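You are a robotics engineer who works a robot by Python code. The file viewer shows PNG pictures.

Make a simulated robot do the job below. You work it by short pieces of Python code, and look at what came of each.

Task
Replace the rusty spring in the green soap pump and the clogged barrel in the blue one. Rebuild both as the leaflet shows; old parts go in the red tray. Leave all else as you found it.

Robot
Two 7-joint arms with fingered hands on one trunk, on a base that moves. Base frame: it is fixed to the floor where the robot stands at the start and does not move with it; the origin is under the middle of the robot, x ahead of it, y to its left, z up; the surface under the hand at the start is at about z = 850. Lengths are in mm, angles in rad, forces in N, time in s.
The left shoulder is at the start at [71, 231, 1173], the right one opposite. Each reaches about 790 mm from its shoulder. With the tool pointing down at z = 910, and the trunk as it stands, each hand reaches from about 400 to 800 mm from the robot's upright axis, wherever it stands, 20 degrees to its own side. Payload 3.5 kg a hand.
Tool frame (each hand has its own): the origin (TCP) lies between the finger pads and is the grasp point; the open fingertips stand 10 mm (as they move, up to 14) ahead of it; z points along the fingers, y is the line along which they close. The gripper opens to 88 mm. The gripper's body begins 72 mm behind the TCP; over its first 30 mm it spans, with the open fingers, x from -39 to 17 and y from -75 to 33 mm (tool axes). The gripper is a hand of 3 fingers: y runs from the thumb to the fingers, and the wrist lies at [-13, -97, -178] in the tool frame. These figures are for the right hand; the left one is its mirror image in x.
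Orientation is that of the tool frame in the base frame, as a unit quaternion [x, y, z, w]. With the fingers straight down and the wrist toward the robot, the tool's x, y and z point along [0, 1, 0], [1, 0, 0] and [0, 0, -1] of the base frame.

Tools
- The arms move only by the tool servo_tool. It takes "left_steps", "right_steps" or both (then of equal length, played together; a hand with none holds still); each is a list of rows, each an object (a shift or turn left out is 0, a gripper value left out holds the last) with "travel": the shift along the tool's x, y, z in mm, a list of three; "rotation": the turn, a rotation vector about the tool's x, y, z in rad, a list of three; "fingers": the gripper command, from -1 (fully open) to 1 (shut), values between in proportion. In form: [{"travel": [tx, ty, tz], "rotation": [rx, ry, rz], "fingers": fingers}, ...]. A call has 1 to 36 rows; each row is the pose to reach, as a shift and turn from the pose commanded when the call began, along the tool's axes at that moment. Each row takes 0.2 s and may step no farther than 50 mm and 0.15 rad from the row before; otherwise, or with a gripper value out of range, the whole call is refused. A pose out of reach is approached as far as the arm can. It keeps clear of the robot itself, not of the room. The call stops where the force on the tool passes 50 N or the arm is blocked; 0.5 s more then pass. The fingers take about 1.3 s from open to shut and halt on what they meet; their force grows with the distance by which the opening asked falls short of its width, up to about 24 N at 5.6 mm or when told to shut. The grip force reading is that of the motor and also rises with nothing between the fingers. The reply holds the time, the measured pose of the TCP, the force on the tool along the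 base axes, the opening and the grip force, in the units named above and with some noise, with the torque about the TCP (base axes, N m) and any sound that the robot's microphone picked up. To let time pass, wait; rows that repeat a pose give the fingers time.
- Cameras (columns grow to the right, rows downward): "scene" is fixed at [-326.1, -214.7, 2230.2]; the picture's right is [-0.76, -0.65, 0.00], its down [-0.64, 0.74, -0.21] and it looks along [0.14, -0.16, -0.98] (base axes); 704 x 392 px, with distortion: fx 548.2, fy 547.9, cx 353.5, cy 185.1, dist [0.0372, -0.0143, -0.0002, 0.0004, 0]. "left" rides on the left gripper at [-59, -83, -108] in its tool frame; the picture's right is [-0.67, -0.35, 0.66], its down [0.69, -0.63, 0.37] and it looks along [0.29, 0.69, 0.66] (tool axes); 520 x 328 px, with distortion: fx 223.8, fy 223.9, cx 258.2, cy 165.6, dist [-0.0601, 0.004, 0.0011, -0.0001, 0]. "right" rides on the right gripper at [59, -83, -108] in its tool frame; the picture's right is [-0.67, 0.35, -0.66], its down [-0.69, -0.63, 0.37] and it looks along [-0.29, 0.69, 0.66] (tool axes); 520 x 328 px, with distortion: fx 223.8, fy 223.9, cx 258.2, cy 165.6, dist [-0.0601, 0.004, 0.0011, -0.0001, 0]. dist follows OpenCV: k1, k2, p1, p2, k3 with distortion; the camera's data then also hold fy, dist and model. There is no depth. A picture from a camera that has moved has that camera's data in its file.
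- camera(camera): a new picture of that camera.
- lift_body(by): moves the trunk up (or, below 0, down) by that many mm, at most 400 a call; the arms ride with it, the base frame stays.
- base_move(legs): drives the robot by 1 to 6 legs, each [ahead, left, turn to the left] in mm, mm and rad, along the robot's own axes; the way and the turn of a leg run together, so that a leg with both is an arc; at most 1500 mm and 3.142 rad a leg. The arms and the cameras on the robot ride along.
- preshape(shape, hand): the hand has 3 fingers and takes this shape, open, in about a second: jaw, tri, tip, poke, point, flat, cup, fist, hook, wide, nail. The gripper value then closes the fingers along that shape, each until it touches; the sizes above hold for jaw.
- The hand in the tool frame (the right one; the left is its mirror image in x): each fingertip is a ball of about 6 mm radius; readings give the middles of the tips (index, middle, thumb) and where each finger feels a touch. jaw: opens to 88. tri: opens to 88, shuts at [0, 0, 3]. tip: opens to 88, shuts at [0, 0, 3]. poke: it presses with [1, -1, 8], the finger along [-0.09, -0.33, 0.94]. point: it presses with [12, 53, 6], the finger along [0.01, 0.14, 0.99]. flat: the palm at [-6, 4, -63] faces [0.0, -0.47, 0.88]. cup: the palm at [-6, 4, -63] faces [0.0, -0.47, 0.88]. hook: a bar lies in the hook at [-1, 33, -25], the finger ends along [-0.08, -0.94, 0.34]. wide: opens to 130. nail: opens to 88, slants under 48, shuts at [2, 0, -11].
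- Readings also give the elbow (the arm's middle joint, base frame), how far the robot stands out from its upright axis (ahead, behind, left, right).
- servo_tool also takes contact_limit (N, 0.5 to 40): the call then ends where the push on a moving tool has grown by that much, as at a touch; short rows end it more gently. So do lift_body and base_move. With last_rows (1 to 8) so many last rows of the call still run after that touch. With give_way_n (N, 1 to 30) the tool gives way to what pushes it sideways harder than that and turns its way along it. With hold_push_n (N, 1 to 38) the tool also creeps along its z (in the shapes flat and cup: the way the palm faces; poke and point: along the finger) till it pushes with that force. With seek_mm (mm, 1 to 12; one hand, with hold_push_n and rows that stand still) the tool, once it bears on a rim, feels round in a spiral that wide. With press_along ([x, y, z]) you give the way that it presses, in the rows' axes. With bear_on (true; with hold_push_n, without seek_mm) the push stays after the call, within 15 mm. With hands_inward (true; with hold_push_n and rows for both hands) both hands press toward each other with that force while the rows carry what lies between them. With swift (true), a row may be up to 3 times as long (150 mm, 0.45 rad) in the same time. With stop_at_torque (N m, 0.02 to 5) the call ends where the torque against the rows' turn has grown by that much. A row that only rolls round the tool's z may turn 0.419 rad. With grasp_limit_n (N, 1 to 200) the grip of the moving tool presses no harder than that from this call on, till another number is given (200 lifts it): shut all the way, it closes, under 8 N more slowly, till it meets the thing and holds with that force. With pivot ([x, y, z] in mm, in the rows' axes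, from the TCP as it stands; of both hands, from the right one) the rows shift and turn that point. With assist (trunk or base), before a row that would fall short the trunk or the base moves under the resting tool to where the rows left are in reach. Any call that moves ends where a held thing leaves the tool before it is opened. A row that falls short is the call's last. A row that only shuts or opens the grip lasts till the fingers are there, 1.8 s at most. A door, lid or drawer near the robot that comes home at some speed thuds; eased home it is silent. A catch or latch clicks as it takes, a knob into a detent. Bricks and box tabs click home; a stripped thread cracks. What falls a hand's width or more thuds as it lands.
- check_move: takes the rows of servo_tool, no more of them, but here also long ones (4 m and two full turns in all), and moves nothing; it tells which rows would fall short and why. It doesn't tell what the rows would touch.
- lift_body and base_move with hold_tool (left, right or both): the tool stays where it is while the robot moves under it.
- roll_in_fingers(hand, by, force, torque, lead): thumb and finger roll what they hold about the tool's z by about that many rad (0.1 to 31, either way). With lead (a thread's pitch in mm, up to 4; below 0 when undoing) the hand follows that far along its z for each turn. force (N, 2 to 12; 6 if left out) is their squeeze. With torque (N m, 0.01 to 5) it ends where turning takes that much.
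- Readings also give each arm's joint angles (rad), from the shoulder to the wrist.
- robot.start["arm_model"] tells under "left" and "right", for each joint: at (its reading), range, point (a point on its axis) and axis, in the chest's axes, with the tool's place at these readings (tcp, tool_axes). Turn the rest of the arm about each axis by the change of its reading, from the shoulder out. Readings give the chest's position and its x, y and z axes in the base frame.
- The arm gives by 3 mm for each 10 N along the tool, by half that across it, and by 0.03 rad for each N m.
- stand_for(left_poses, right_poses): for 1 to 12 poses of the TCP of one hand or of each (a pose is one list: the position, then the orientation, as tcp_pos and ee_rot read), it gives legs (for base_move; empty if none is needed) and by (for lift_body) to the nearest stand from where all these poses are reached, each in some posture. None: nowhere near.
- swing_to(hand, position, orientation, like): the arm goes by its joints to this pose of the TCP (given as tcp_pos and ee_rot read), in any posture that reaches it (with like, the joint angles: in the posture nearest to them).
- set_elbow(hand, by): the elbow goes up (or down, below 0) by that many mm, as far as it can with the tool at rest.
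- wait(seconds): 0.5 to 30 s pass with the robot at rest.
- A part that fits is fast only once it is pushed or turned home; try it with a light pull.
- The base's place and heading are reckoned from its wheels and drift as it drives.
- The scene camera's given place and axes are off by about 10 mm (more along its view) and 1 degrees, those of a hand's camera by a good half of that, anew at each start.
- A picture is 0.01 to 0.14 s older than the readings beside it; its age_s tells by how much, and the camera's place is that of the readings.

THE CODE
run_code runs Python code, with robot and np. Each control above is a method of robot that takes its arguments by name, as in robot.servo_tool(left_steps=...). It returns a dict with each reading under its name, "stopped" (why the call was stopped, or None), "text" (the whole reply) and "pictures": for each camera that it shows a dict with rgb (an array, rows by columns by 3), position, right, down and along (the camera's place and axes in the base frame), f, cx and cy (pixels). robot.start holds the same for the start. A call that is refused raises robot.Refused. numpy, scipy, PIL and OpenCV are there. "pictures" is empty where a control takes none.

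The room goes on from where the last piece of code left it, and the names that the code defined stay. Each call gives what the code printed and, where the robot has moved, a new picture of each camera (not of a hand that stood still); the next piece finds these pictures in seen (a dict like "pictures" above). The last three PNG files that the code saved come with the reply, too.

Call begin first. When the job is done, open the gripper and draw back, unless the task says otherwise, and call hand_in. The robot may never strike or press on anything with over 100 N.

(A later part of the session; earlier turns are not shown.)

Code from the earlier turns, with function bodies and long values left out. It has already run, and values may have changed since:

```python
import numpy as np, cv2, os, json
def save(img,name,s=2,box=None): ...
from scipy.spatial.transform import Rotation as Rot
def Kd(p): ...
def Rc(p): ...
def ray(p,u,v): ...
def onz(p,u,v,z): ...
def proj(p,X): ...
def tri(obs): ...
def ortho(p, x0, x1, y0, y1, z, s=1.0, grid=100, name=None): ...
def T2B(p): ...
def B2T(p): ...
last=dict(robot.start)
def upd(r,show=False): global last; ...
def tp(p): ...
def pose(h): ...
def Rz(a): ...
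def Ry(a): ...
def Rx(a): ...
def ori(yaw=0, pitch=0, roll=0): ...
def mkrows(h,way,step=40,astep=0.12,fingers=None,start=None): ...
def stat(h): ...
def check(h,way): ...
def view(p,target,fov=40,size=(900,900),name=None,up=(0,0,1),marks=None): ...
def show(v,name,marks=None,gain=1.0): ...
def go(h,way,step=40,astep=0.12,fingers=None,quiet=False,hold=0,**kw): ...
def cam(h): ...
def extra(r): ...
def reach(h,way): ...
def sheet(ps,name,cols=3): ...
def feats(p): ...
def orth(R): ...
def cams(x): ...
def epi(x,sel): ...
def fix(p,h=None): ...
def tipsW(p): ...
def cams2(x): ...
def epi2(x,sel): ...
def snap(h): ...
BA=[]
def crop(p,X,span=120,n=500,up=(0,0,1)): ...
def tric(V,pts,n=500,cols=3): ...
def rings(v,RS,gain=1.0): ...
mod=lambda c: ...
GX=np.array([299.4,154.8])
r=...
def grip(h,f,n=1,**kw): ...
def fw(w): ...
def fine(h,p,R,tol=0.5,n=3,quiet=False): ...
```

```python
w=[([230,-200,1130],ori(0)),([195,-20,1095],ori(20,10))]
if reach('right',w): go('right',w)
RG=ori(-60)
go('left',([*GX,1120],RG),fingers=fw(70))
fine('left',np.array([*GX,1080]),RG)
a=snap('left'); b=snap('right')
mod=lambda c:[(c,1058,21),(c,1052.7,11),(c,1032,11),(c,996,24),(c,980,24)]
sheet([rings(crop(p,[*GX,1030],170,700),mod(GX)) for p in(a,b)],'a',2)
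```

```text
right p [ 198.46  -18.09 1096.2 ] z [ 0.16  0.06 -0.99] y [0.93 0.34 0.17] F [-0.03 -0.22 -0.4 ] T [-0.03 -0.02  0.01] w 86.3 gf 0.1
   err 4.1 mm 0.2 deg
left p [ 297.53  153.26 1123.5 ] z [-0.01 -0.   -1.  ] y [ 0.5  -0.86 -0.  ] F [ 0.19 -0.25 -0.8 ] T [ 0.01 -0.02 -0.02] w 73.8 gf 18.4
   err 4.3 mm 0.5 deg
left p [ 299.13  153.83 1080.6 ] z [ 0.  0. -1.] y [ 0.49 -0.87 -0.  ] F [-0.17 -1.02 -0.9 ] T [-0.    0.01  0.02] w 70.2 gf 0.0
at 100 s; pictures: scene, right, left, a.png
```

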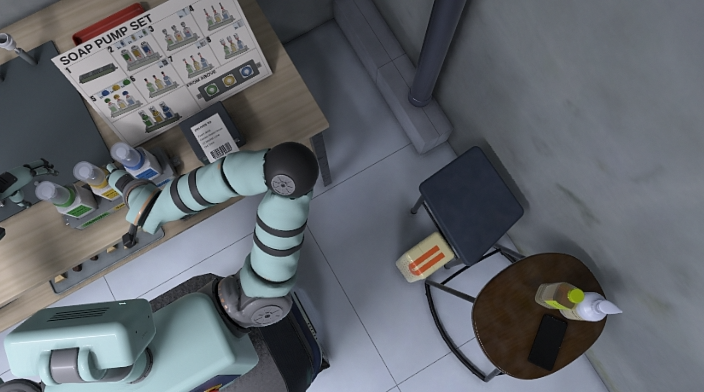

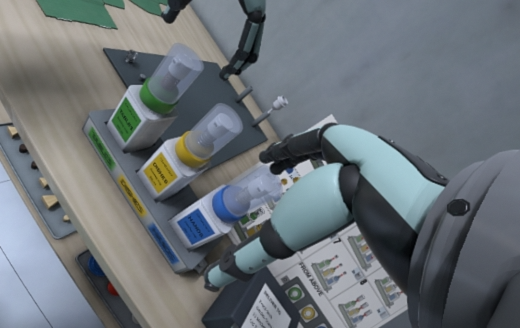

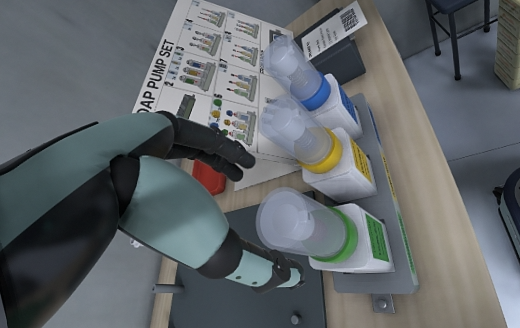

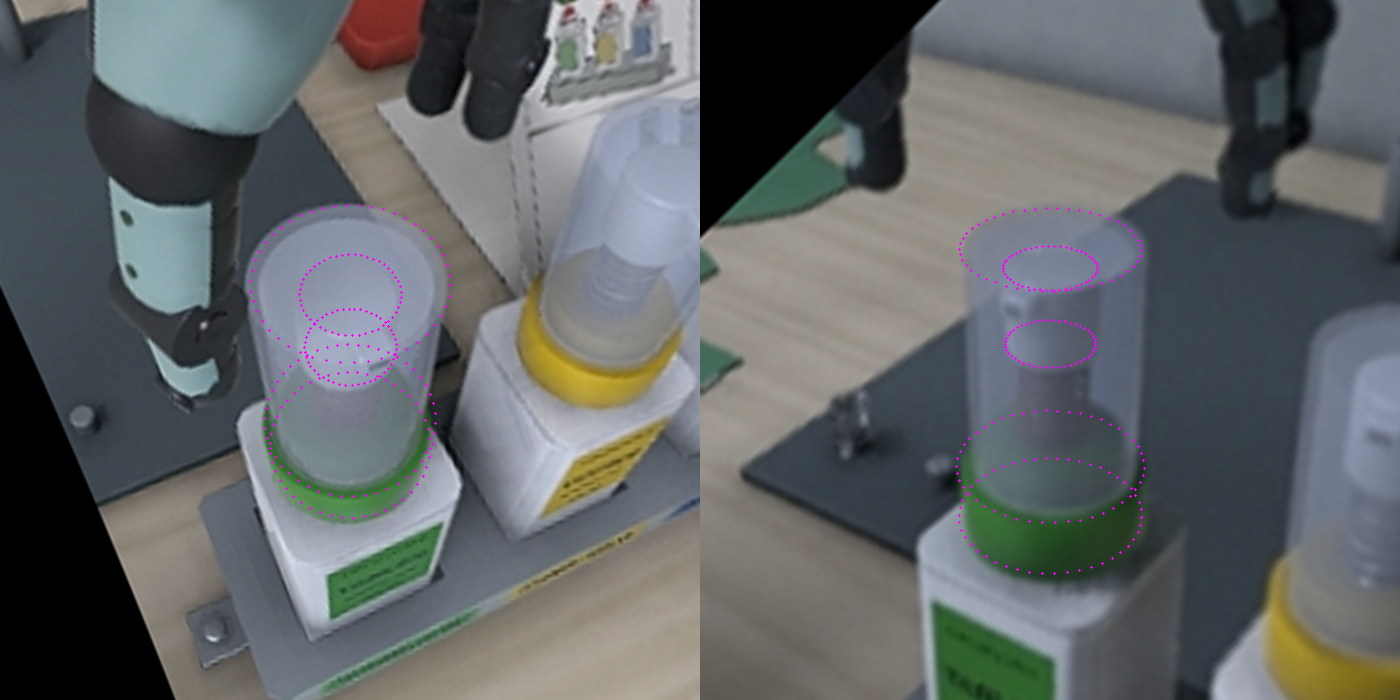

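```python
def force(h,t=0.5):
    r=upd(robot.wait(seconds=t)); return B2T(r[h+'_mean force'])
def rel(h,d,n=1,hold=1,fingers=None,rot=None,quiet=False,**kw):
    # straight shift d (table axes) from the commanded pose
    p,R=pose(h); rows=[]
    for i in range(1,n+1):
        row={'travel':[float(x) for x in R.T@np.array(d,float)*i/n]}
        if rot is not None: row['rotation']=[float(x) for x in R.T@np.radians(np.array(rot,float))*i/n]
        if fingers is not None: row['fingers']=float(fingers)
        rows.append(row)
    rows+=[rows[-1]]*hold
    r=upd(robot.servo_tool(**{h+'_steps':rows},**kw)); extra(r)
    if not quiet: stat(h)
    return r
go('left',([*GX,1038],RG),step=15,contact_limit=5)
fine('left',np.array([*GX,1038]),RG)
print('F0',force('left'))
grip('left',1,2,grasp_limit_n=16)
print('F',force('left')); stat('left')
b0=snap('right')
for i in range(3):
    rel('left',[0,0,1.5],quiet=True); print(pose('left')[0],force('left'))
a=snap('left'); b=snap('right')
sheet([rings(crop(p,[*GX,990],200,700),mod(GX)) for p in(b0,b)],'a',2)
```

```text
left p [ 301.59  154.39 1037.4 ] z [ 0.  0. -1.] y [ 0.51 -0.86  0.  ] F [-0.03 -0.22 -0.1 ] T [-0.01 -0.01  0.04] w 70.2 gf 0.1
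   err 2.3 mm 0.4 deg
left p [ 298.99  154.52 1038.  ] z [ 0. -0. -1.] y [ 0.5  -0.87  0.  ] F [ 0.01 -0.32  0.8 ] T [ 0.02  0.01 -0.01] w 70.2 gf 0.0
F0 [-0.62  0.44 -0.24]
  > left_touch: [[-6.6, 18.2, 3.5], [7.0, 18.2, 2.8], [-1.3, -21.8, 2.6]]
left grip 1 w 32.1 gf 16.7 tips [[-7.5, 21.3, 3.0], [7.9, 19.8, 3.1], [0.4, -25.9, 1.8]] F [-1.44 -0.73 -0.4 ]
F [-0.07  0.01  0.37]
left p [ 298.96  154.62 1038.  ] z [ 0. -0. -1.] y [ 0.5  -0.87  0.  ] F [-0.28 -0.1  -0.1 ] T [-0.01 -0.   -0.01] w 32.1 gf 16.1
  > left_touch: [[-7.0, 18.3, 2.7], [6.7, 18.0, 3.0], [-1.0, -21.6, 2.6]]
[ 297.88  154.66 1038.  ] [-0.16 -0.13 -0.09]
  > left_touch: [[-7.2, 18.8, 3.7], [6.9, 18.1, 3.0], [-0.8, -22.5, 2.7]]
[ 298.31  154.07 1042.1 ] [ 0.12 -0.01  0.19]
  > left_touch: [[-5.3, 18.2, 3.3], [4.3, 18.4, 3.0], [-0.9, -21.2, 2.3]]
[ 298.54  155.21 1043.2 ] [ 0.4   0.34 -0.09]
at 112 s; pictures: scene, left, a.png
```

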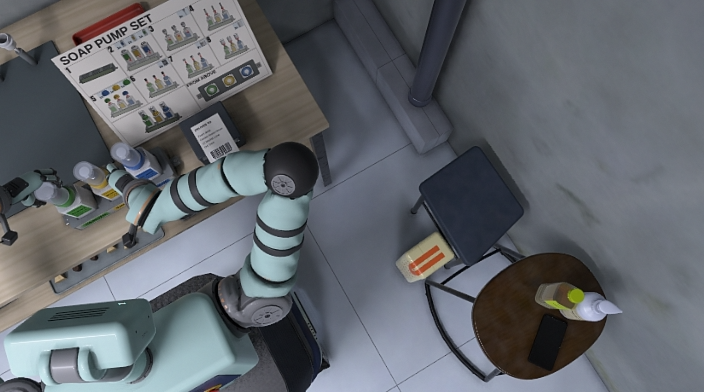

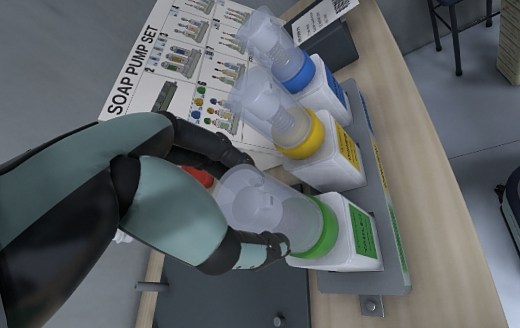

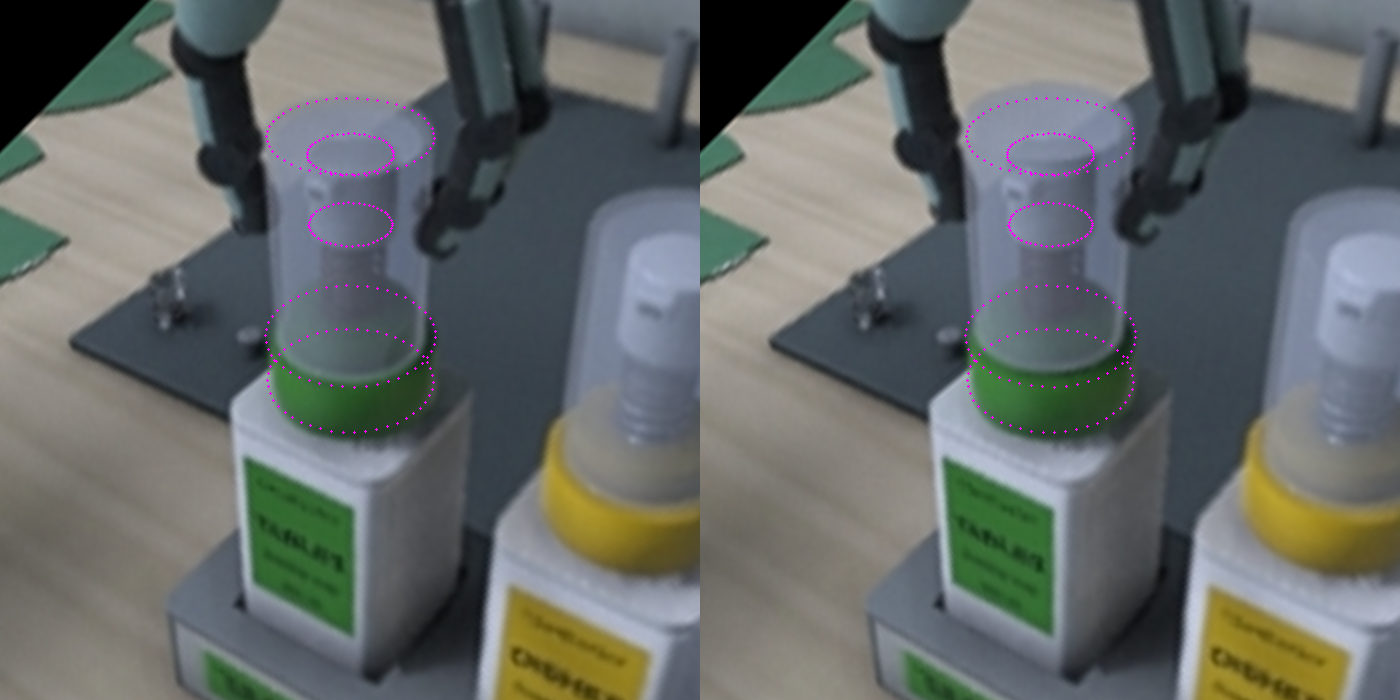

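```python
rel('left',[0,0,75],n=10)
b=snap('right')
CAP_G=np.array([485,320.])
w=[([330,260,1120],RG),([*CAP_G,1050],RG),([*CAP_G,915],RG)]
print(reach('left',w+[([*CAP_G,885],RG)]))
sheet([crop(b,[*GX,1040],200,800)],'a',1)
```

```text
> left_touch: [[-6.1, 17.6, 3.0], [4.7, 18.1, 2.8], [-0.8, -22.4, 2.6]]
left p [ 297.18  155.15 1118.7 ] z [ 0. -0. -1.] y [ 0.5  -0.87  0.  ] F [ 0.07 -0.19 -0.2 ] T [-0.02  0.02  0.01] w 32.0 gf 15.9
True
at 115 s; pictures: scene, left, a.png
```

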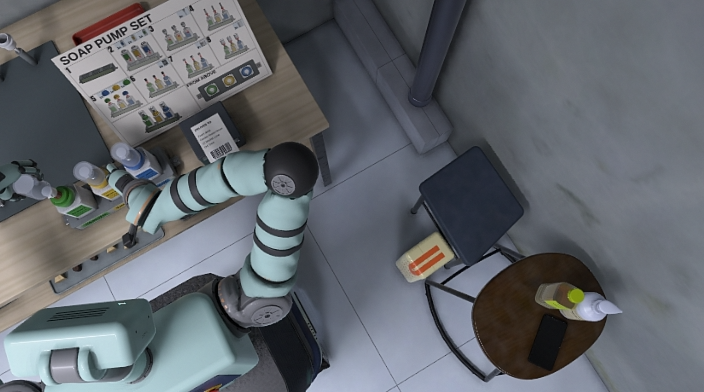

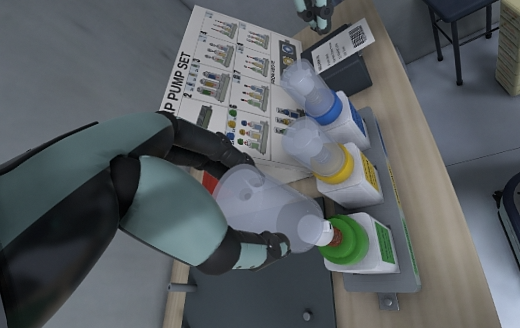

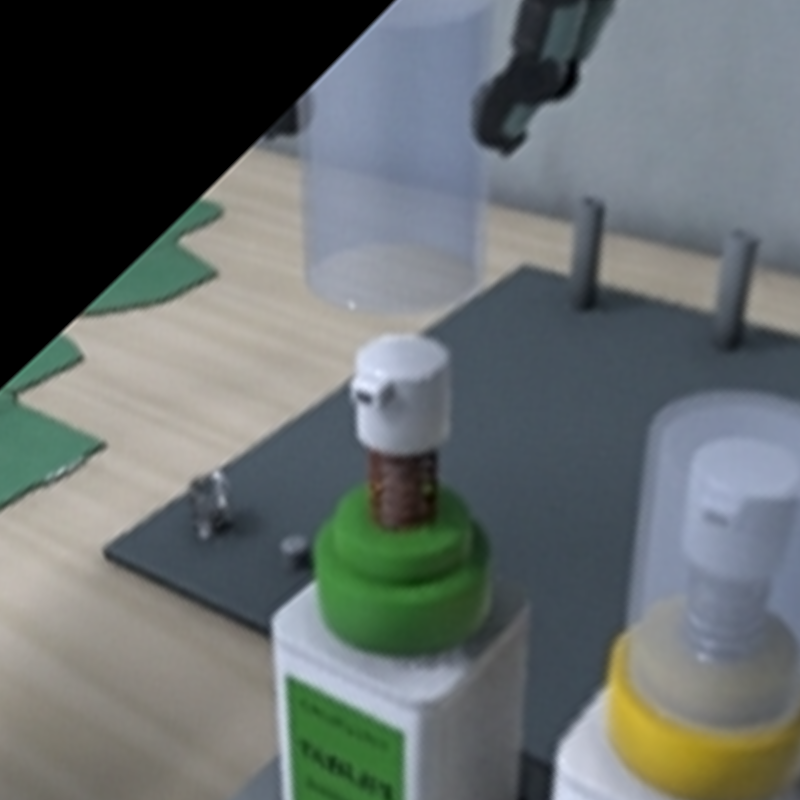

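```python
go('left',w,step=30,quiet=True)
fine('left',np.array([*CAP_G,912]),RG,tol=1)
rel('left',[0,0,-30],n=20,hold=0,contact_limit=2.5)
print(force('left'))
a=snap('left'); b=snap('right')
sheet([crop(p,[*CAP_G,890],170,700) for p in(a,b)],'a',2)
```

```text
left p [488.19 320.49 911.8 ] z [-0. -0. -1.] y [ 0.5  -0.87  0.  ] F [ 0.29 -0.22  0.2 ] T [ 0.01 -0.01  0.02] w 31.7 gf 16.0
   err 4.5 mm 0.2 deg
  > left_touch: [[-6.0, 18.4, 3.3], [6.2, 18.0, 3.1], [-1.5, -22.1, 3.4]]
  > left_touch: [[-5.9, 18.1, 2.9], [5.7, 18.2, 2.9], [-1.4, -22.0, 3.7]]
  > left_touch: [[-6.3, 17.6, 2.4], [6.0, 18.6, 2.5], [-0.1, -21.3, 3.5]]
  > left_touch: [[-5.8, 17.5, 2.4], [5.2, 18.3, 2.9], [-0.4, -22.2, 3.4]]
left p [484.83 319.18 912.  ] z [ 0.    0.01 -1.  ] y [ 0.5  -0.87 -0.  ] F [-0.07  0.19  0.6 ] T [-0.01 -0.    0.01] w 31.8 gf 15.9
STOPPED: stopped in row 12 (left hand): the force on the tool changed by as much as was asked; the commanded pose now lies on the row's line, as far along as the tool got
  > left_touch: [[-6.3, 17.9, 2.2], [5.8, 18.8, 3.3], [-0.4, -21.6, 1.7]]
  > stopped in row 12 (left hand): the force on the tool changed by as much as was asked; the commanded pose now lies on the row's line, as far along as the tool got
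left p [483.71 321.44 900.2 ] z [ 0.    0.01 -1.  ] y [ 0.5  -0.87 -0.  ] F [0.69 0.14 0.8 ] T [-0.01  0.01  0.01] w 31.6 gf 15.8
[-0.17  0.25  0.13]
at 124 s; pictures: scene, left, a.png
```

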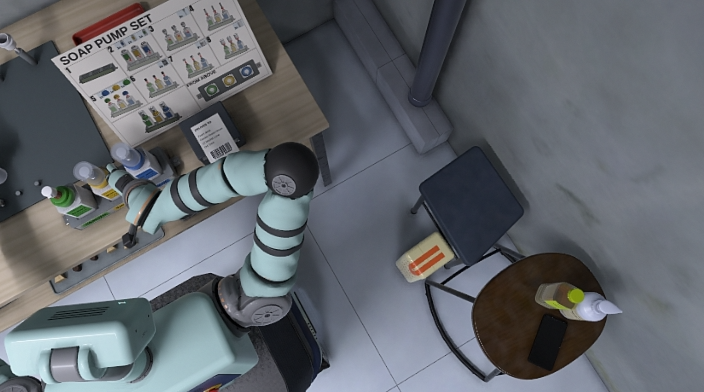

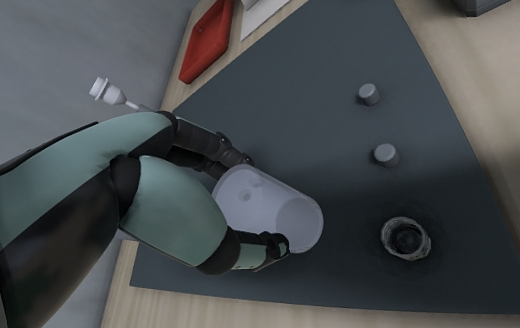

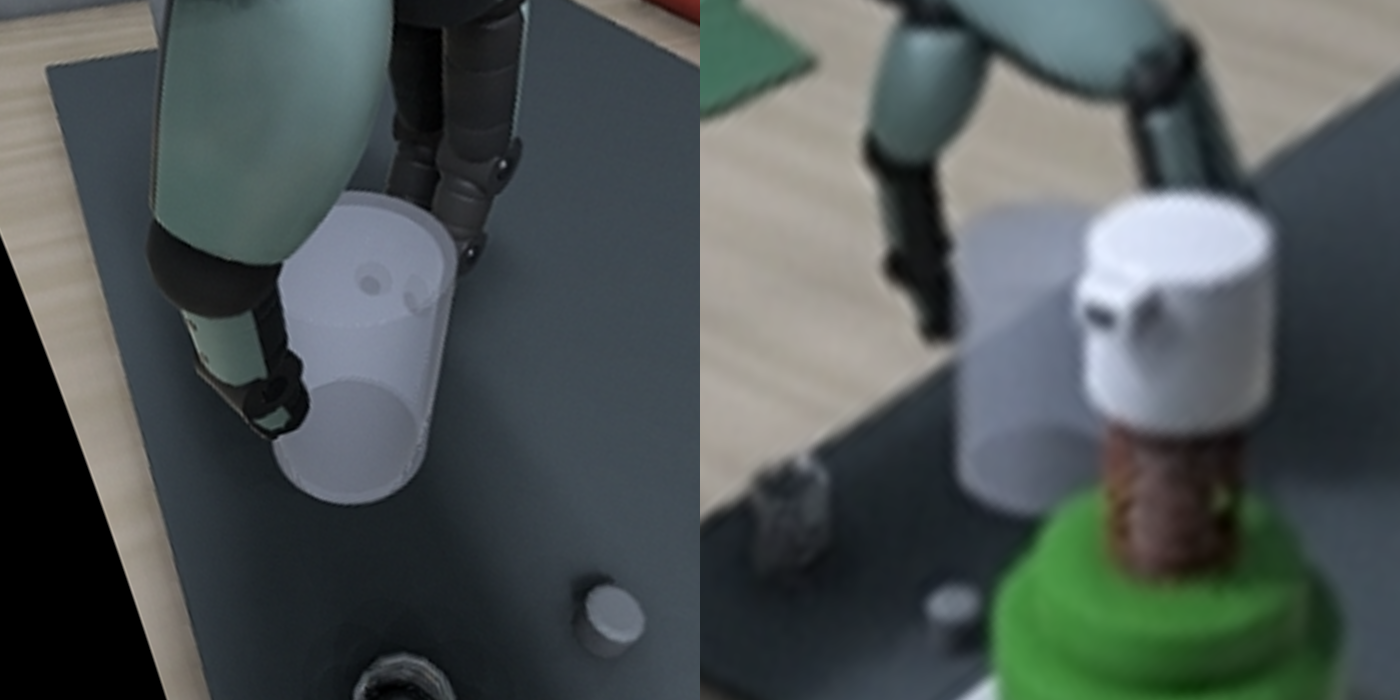

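```python
def extra(r):
    for l in r['text'].split('\n'):
        k=l.split(':')[0]
        if k.startswith(('left_','right_')) or k.startswith('stopped'): continue
        if k in('time','trunk travel left (down, up)','robot x, y, heading','stands out','chest position','chest axes') or 'joints allow' in k: continue
        if l.strip(): print('  >',l)
def touch(r,h): print('  touch',r.get(h+'_touch'))
CAPG_P=pose('left')[0].copy()
grip('left',fw(50)); grip('left',fw(66))
rel('left',[0,0,60],n=4)
a=snap('left')
RH=ori(-90)
w=[([480,320,1100],RG),([*GX,1110],RH),([*GX,1075],RH)]
if reach('left',w+[([*GX,1040],RH)]):
    go('left',w,fingers=fw(45)); fine('left',np.array([*GX,1068]),RH,tol=0.8)
c=snap('left'); b=snap('right')
mod2=lambda c:[(c,1052.7,11),(c,1032,11),(c,1008,18.5),(c,996,23.5),(c,980,23.5)]
sheet([rings(crop(a,[*CAP_G,890],170,700),[(CAPG_P,858,20.5),(CAPG_P,919,20.5)])]+[rings(crop(p,[*GX,1035],110,700),mod2(GX)) for p in(c,b)],'a',3)
```

```text
left grip -0.14 w 49.7 gf 0.0 tips [[-6.5, 29.7, 3.3], [7.9, 30.7, 4.5], [-0.3, -31.9, 4.0]] F [ 0.44  0.26 -0.3 ]
left grip -0.5 w 66.2 gf 0.1 tips [[-7.0, 38.6, 3.7], [6.9, 39.1, 4.1], [0.1, -40.0, 2.9]] F [-0.79  0.14  0.2 ]
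left p [484.15 321.7  960.  ] z [ 0.  0. -1.] y [ 0.5  -0.87 -0.  ] F [ 0.65 -0.62 -0.3 ] T [ 0.01  0.   -0.02] w 66.3 gf 0.0
left p [ 294.37  153.2  1073.8 ] z [-0.  0. -1.] y [ 0. -1. -0.] F [-0.25 -0.19  0.  ] T [ 0.01 -0.01  0.01] w 44.9 gf 0.1
   err 5.4 mm 0.3 deg
left p [ 300.11  154.07 1067.3 ] z [-0. -0. -1.] y [ 0. -1.  0.] F [ 0.07 -0.19 -0.7 ] T [ 0.01 -0.03  0.02] w 44.9 gf 0.2
at 134 s; pictures: scene, left
```

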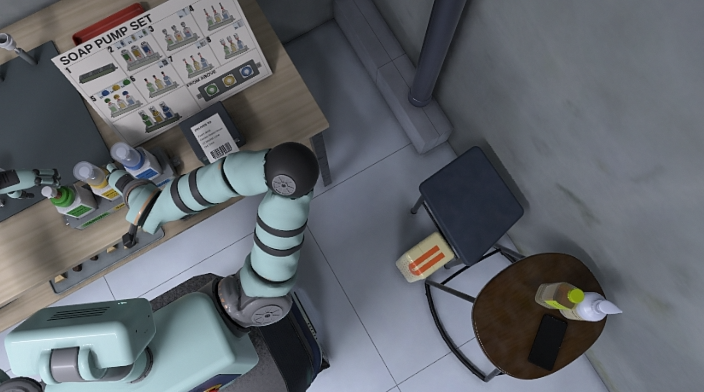

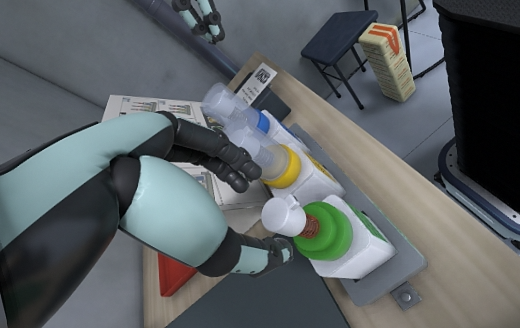

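```python
sheet([rings(crop(a,[*CAP_G,890],170,500),[(CAPG_P,858,20.5),(CAPG_P,919,20.5)])]+[rings(crop(p,[*GX,1035],110,500),mod2(GX)) for p in(c,b)],'a',3)
```

```text
at 134 s; pictures: a.png
```

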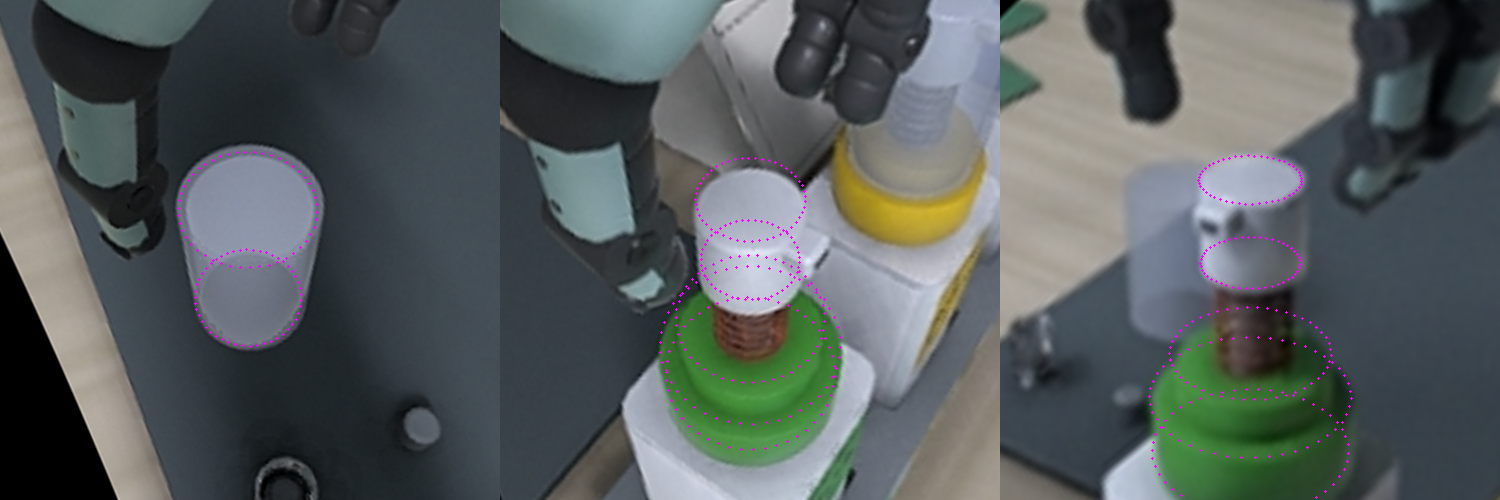

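```python
def tipsover(v,im,p):
    for X,(u,w_) in zip(tipsW(p),proj(v,tipsW(p))):
        cv2.circle(im,(int(u),int(w_)),int(6*v['f']/np.linalg.norm(X-v['position'])),(0,255,255),1)
    return im
v=crop(b,[*GX,1055],110,750); im=tipsover(v,rings(v,mod2(GX)),c)
v2=crop(c,[*GX,1055],110,750); im2=tipsover(v2,rings(v2,mod2(GX)),c)
sheet([im,im2],'a',2); print(b['position'],c['position'])
```

```text
[  79.06    1.11 1194.57] [ 241.82  235.01 1167.19]
at 134 s; pictures: a.png
```

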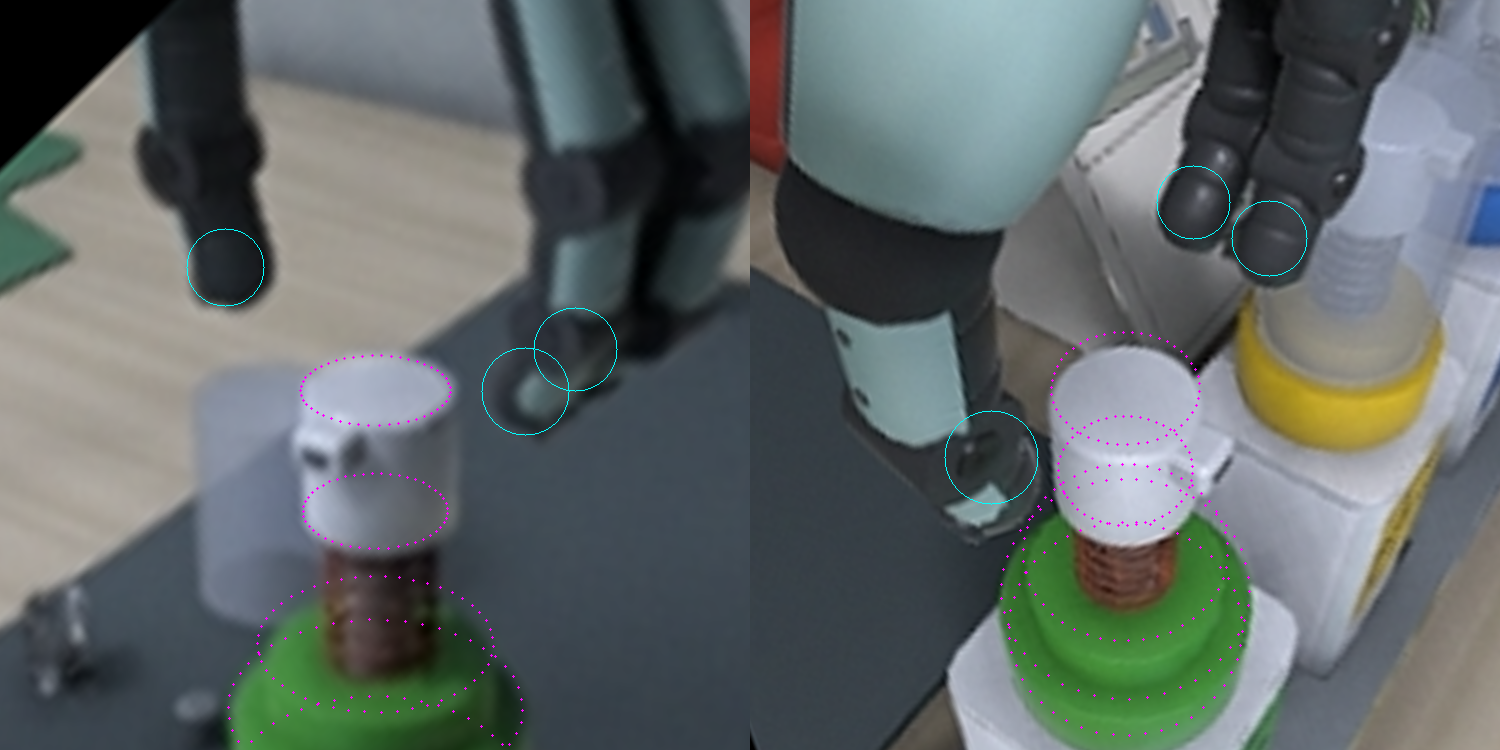

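```python
rel('left',[0,0,-23.5],n=6,contact_limit=4)
fine('left',np.array([*GX,1044]),RH,tol=0.8)
print('F0',force('left',1))
r=grip('left',1,2,grasp_limit_n=12); touch(r,'left')
print('F',force('left',1)); stat('left')
c=snap('left'); b=snap('right')
def two(ps,X,span,RS=[],name='a',gain=1.0,tips=None):
    n=750 if len(ps)<3 else 500; ims=[]
    for p in ps:
        v=crop(p,X,span,n); im=rings(v,RS,gain)
        if tips is not None: im=tipsover(v,im,tips)
        ims.append(im); 
    sheet(ims,name,min(3,len(ps))); return [crop(p,X,span,n) for p in ps]
two([c,b],[*GX,1035],110,mod2(GX));
```

```text
left p [ 301.54  155.43 1043.8 ] z [-0. -0. -1.] y [ 0. -1.  0.] F [ 0.53  0.3  -0.1 ] T [ 0.   -0.01  0.01] w 44.9 gf 0.1
left p [ 298.79  155.09 1043.2 ] z [ 0.  0. -1.] y [ 0. -1. -0.] F [ 0.52 -0.88  0.1 ] T [-0.01 -0.    0.  ] w 44.9 gf 0.0
F0 [-0.08 -0.2   0.03]
left grip 1 w 16.4 gf 8.6 tips [[-6.9, 13.8, 2.6], [7.2, 13.5, 3.0], [0.0, -17.0, 1.6]] F [-0.64  0.3  -0.8 ]
  touch [[-7.0, 9.0, 3.2], [5.7, 9.2, 2.4], [-0.7, -12.7, 2.0]]
F [-0.13 -0.21 -0.13]
left p [ 299.07  155.51 1043.1 ] z [ 0.  0. -1.] y [ 0. -1. -0.] F [-0.56 -0.52  0.6 ] T [0.   0.02 0.01] w 16.3 gf 8.2
at 143 s; pictures: scene, left, a.png
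```

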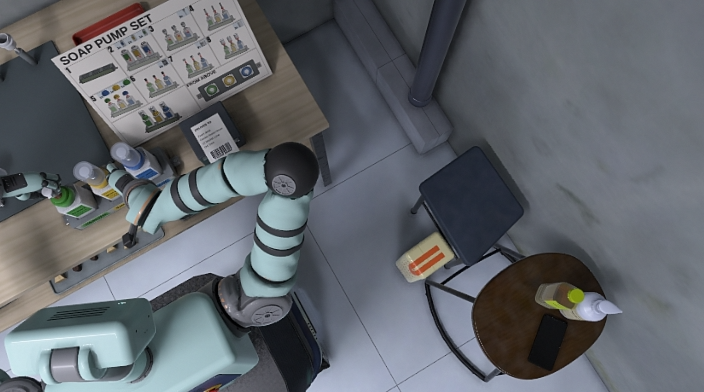

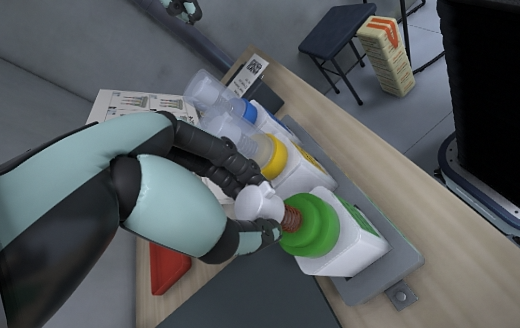

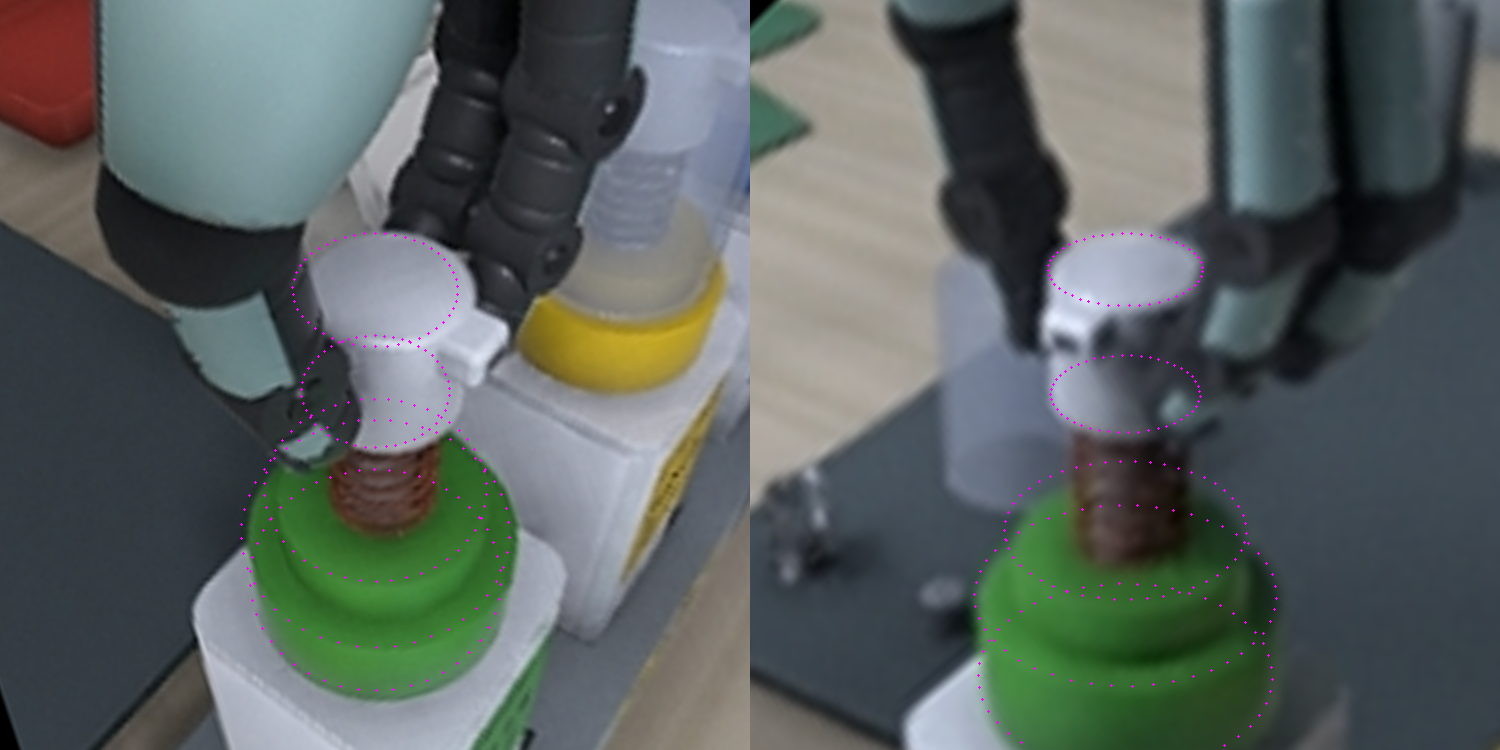

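```python
HEAD_G0=pose('left')[0].copy(); picHG=c
grip('left',1,1,grasp_limit_n=18)
for i in range(3):
    r=rel('left',[0,0,2],quiet=True); print(pose('left')[0],force('left'),r.get('left_touch'))
c=snap('left'); b=snap('right')
two([c,b],[*GX,1010],160,mod2(GX));
```

```text
left grip 1 w 14.7 gf 12.4 tips [[-6.9, 13.8, 2.6], [6.6, 11.6, 2.7], [-0.9, -15.6, 3.1]] F [-0.48  0.15  0.3 ]
[ 298.66  153.98 1044.6 ] [-0.25 -0.05 -0.16] [[-7.1, 9.4, 3.0], [5.0, 7.3, 3.3], [-2.2, -11.6, 2.9]]
[ 298.23  154.89 1048.6 ] [-0.21  0.35  0.14] [[-6.7, 8.2, 3.0], [5.4, 8.2, 3.6], [-2.1, -11.8, 3.3]]
[ 298.95  154.93 1051.2 ] [ 0.15  0.12 -0.02] [[-6.8, 9.3, 2.5], [5.5, 7.5, 3.2], [-1.8, -11.5, 2.9]]
at 147 s; pictures: scene, left, a.png
```

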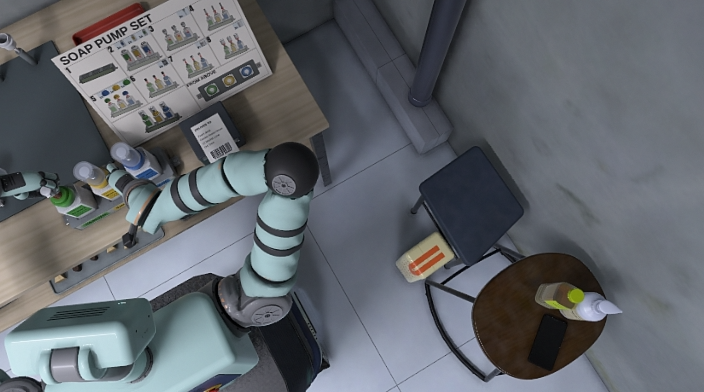

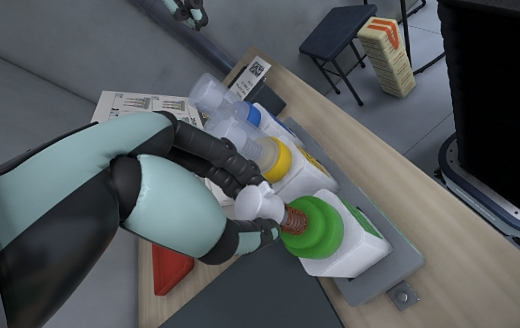

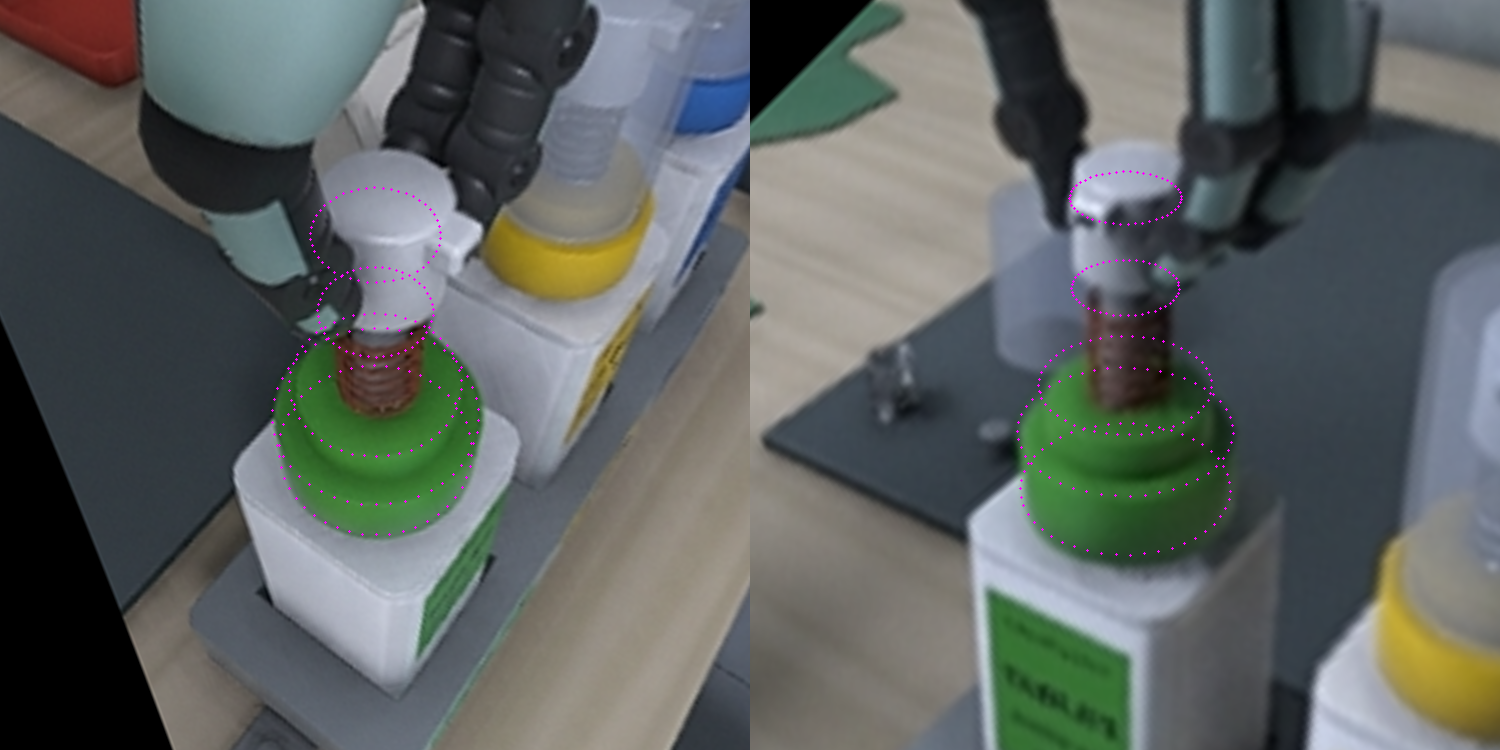

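```python
for i in range(3):
    r=rel('left',[0,0,4],n=2,quiet=True); print(pose('left')[0],force('left'))
c=snap('left'); b=snap('right')
two([c,b],[*GX,1035],110,[]);
```

```text
[ 300.41  153.22 1053.5 ] [ 0.2  -0.14 -0.19]
[ 299.98  154.13 1057.9 ] [ 0.03 -0.14 -0.14]
[ 299.87  155.05 1060.5 ] [-0.21 -0.21 -0.94]
at 152 s; pictures: scene, left, a.png
```

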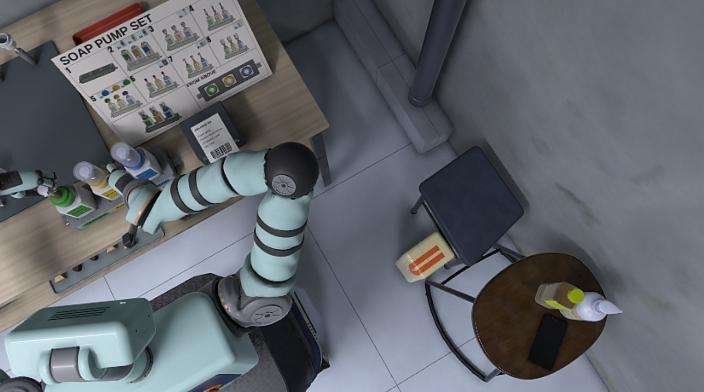

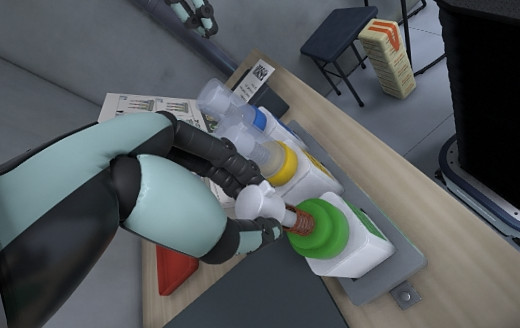

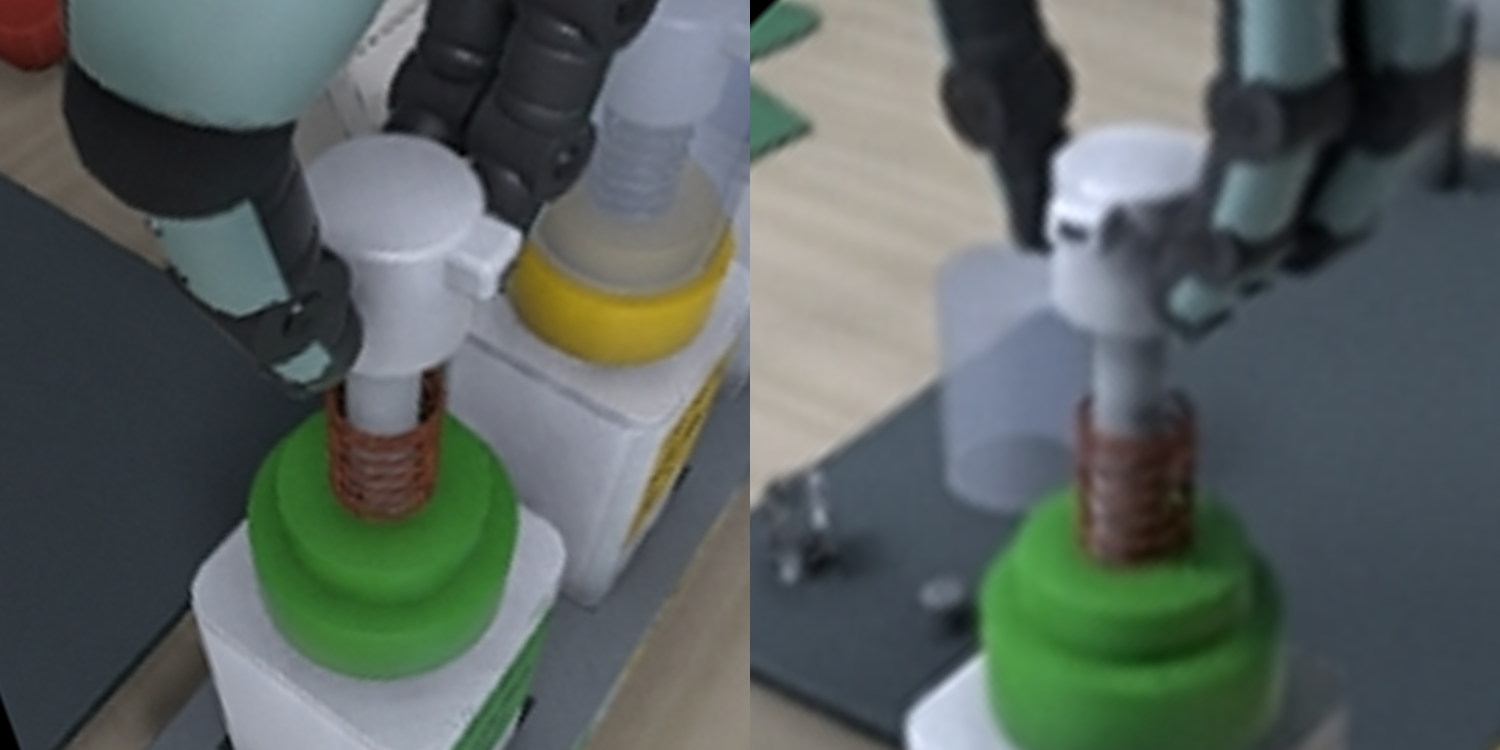

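```python
b0=b
print(force('left',1))
for i in range(2):
    r=rel('left',[0,0,2.5],n=2,quiet=True); print(pose('left')[0],force('left',1))
c=snap('left'); b=snap('right')
two([b0,b],[*GX,985],220,mod2(GX));
two([c,b],[*GX,1035],110,[],'b');
```

```text
[ 0.1  -0.03 -0.96]
[ 300.49  155.38 1065.3 ] [-0.04  0.03 -0.87]
[ 300.76  154.62 1067.9 ] [ 0.4   0.   -0.85]
at 158 s; pictures: scene, left, a.png, b.png
```

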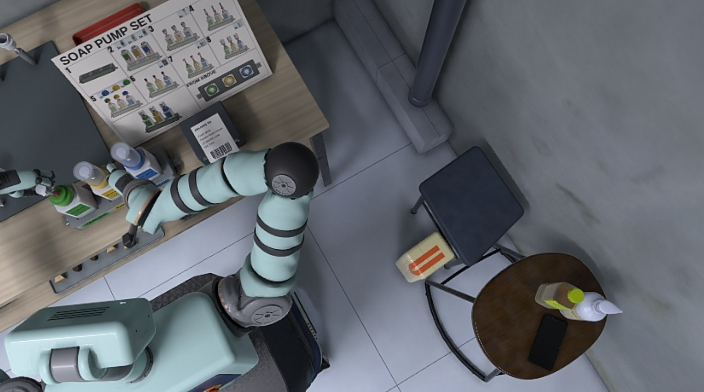

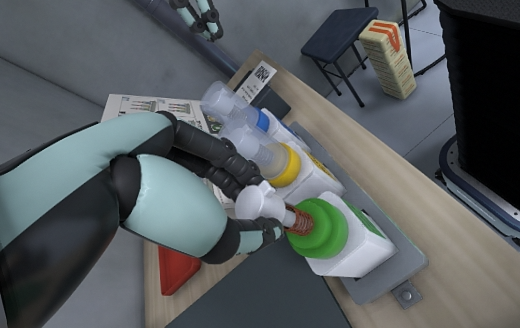

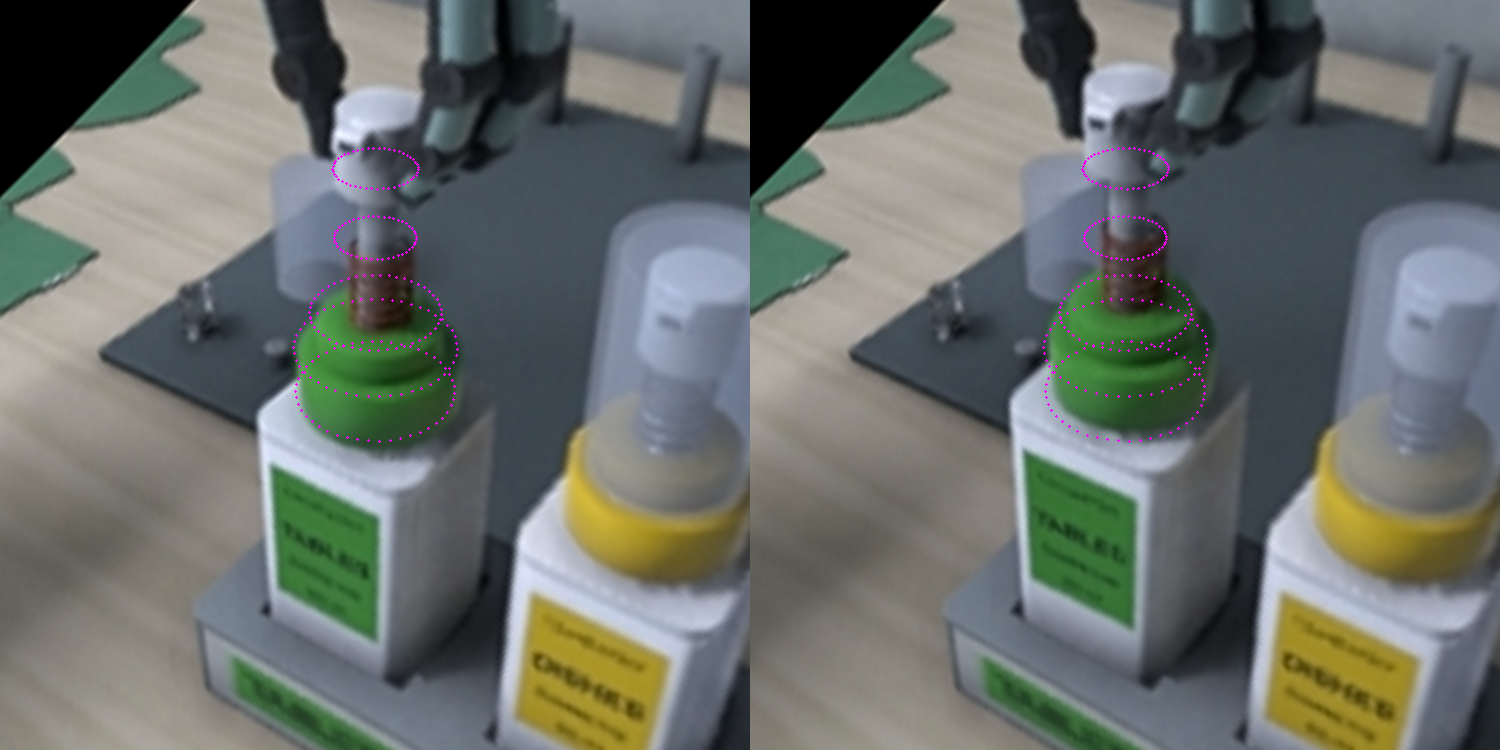

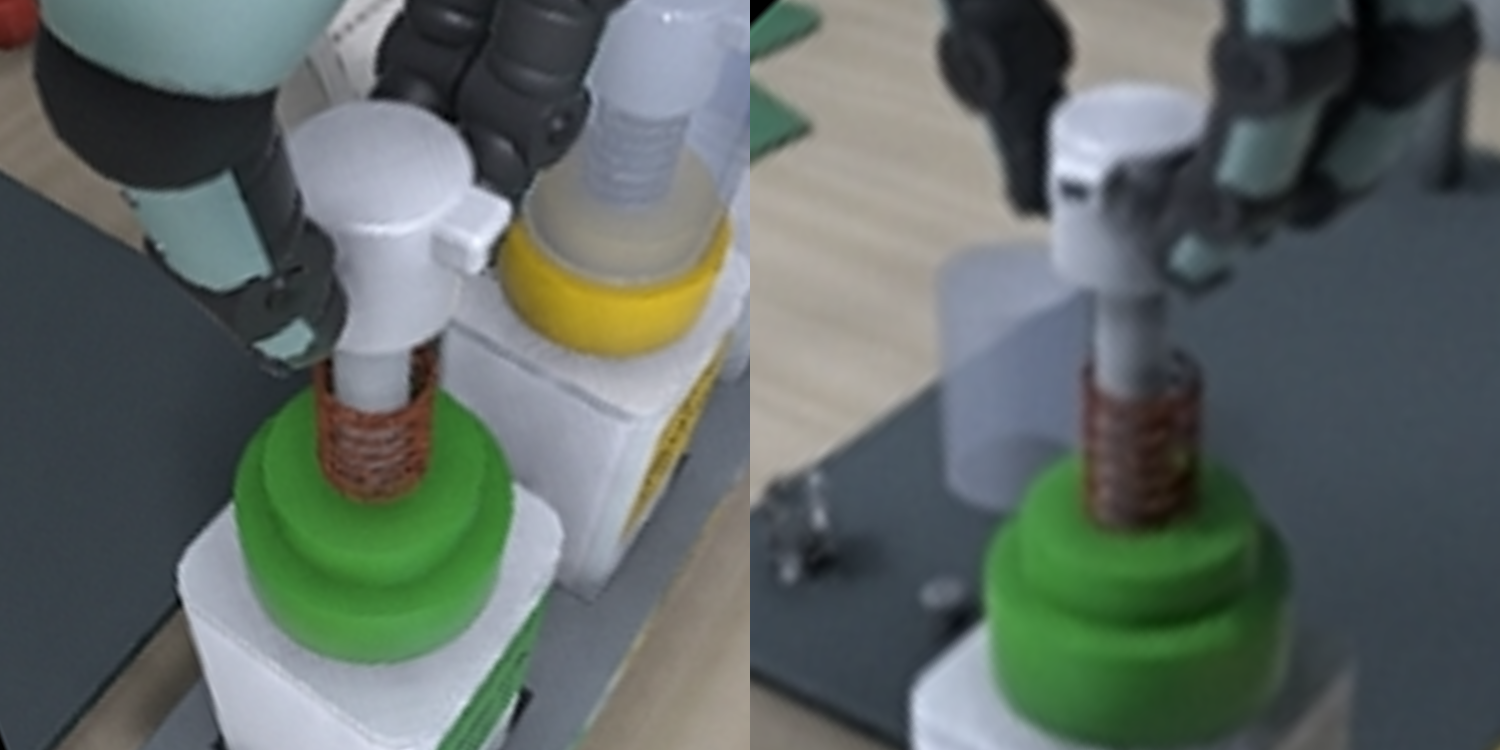

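```python
rel('left',[0,0,-12],n=6,contact_limit=4); print(force('left',1))
b=snap('right')
def box(v,im,c,hw,zs,hv=None):
    hv=hv or hw
    for z in zs:
        t=np.linspace(-1,1,15)
        X=np.vstack([np.c_[c[0]+t*hw,np.full(15,c[1]+s*hv),np.full(15,z)] for s in(-1,1)]+[np.c_[np.full(15,c[0]+s*hw),c[1]+t*hv,np.full(15,z)] for s in(-1,1)])
        for u,w in proj(v,X):
            if 0<=u<im.shape[1] and 0<=w<im.shape[0]: cv2.circle(im,(int(round(u)),int(round(w))),1,(0,255,255),-1)
    return im
ims=[]
for p in(b,BA[15],BA[8],BA[14],BA[6],BA[7]):
    v=crop(p,[*GX,950],200,500); ims.append(box(v,rings(v,mod2(GX)),GX,28,(968,895)))
sheet(ims,'a')
```

```text
left p [ 300.2   155.91 1055.3 ] z [ 0.  0. -1.] y [ 0. -1. -0.] F [-0.44  0.05 -0.2 ] T [ 0.03 -0.01  0.01] w 15.2 gf 12.5
[-0.09  0.07  0.15]
at 161 s; pictures: scene, left, a.png
```

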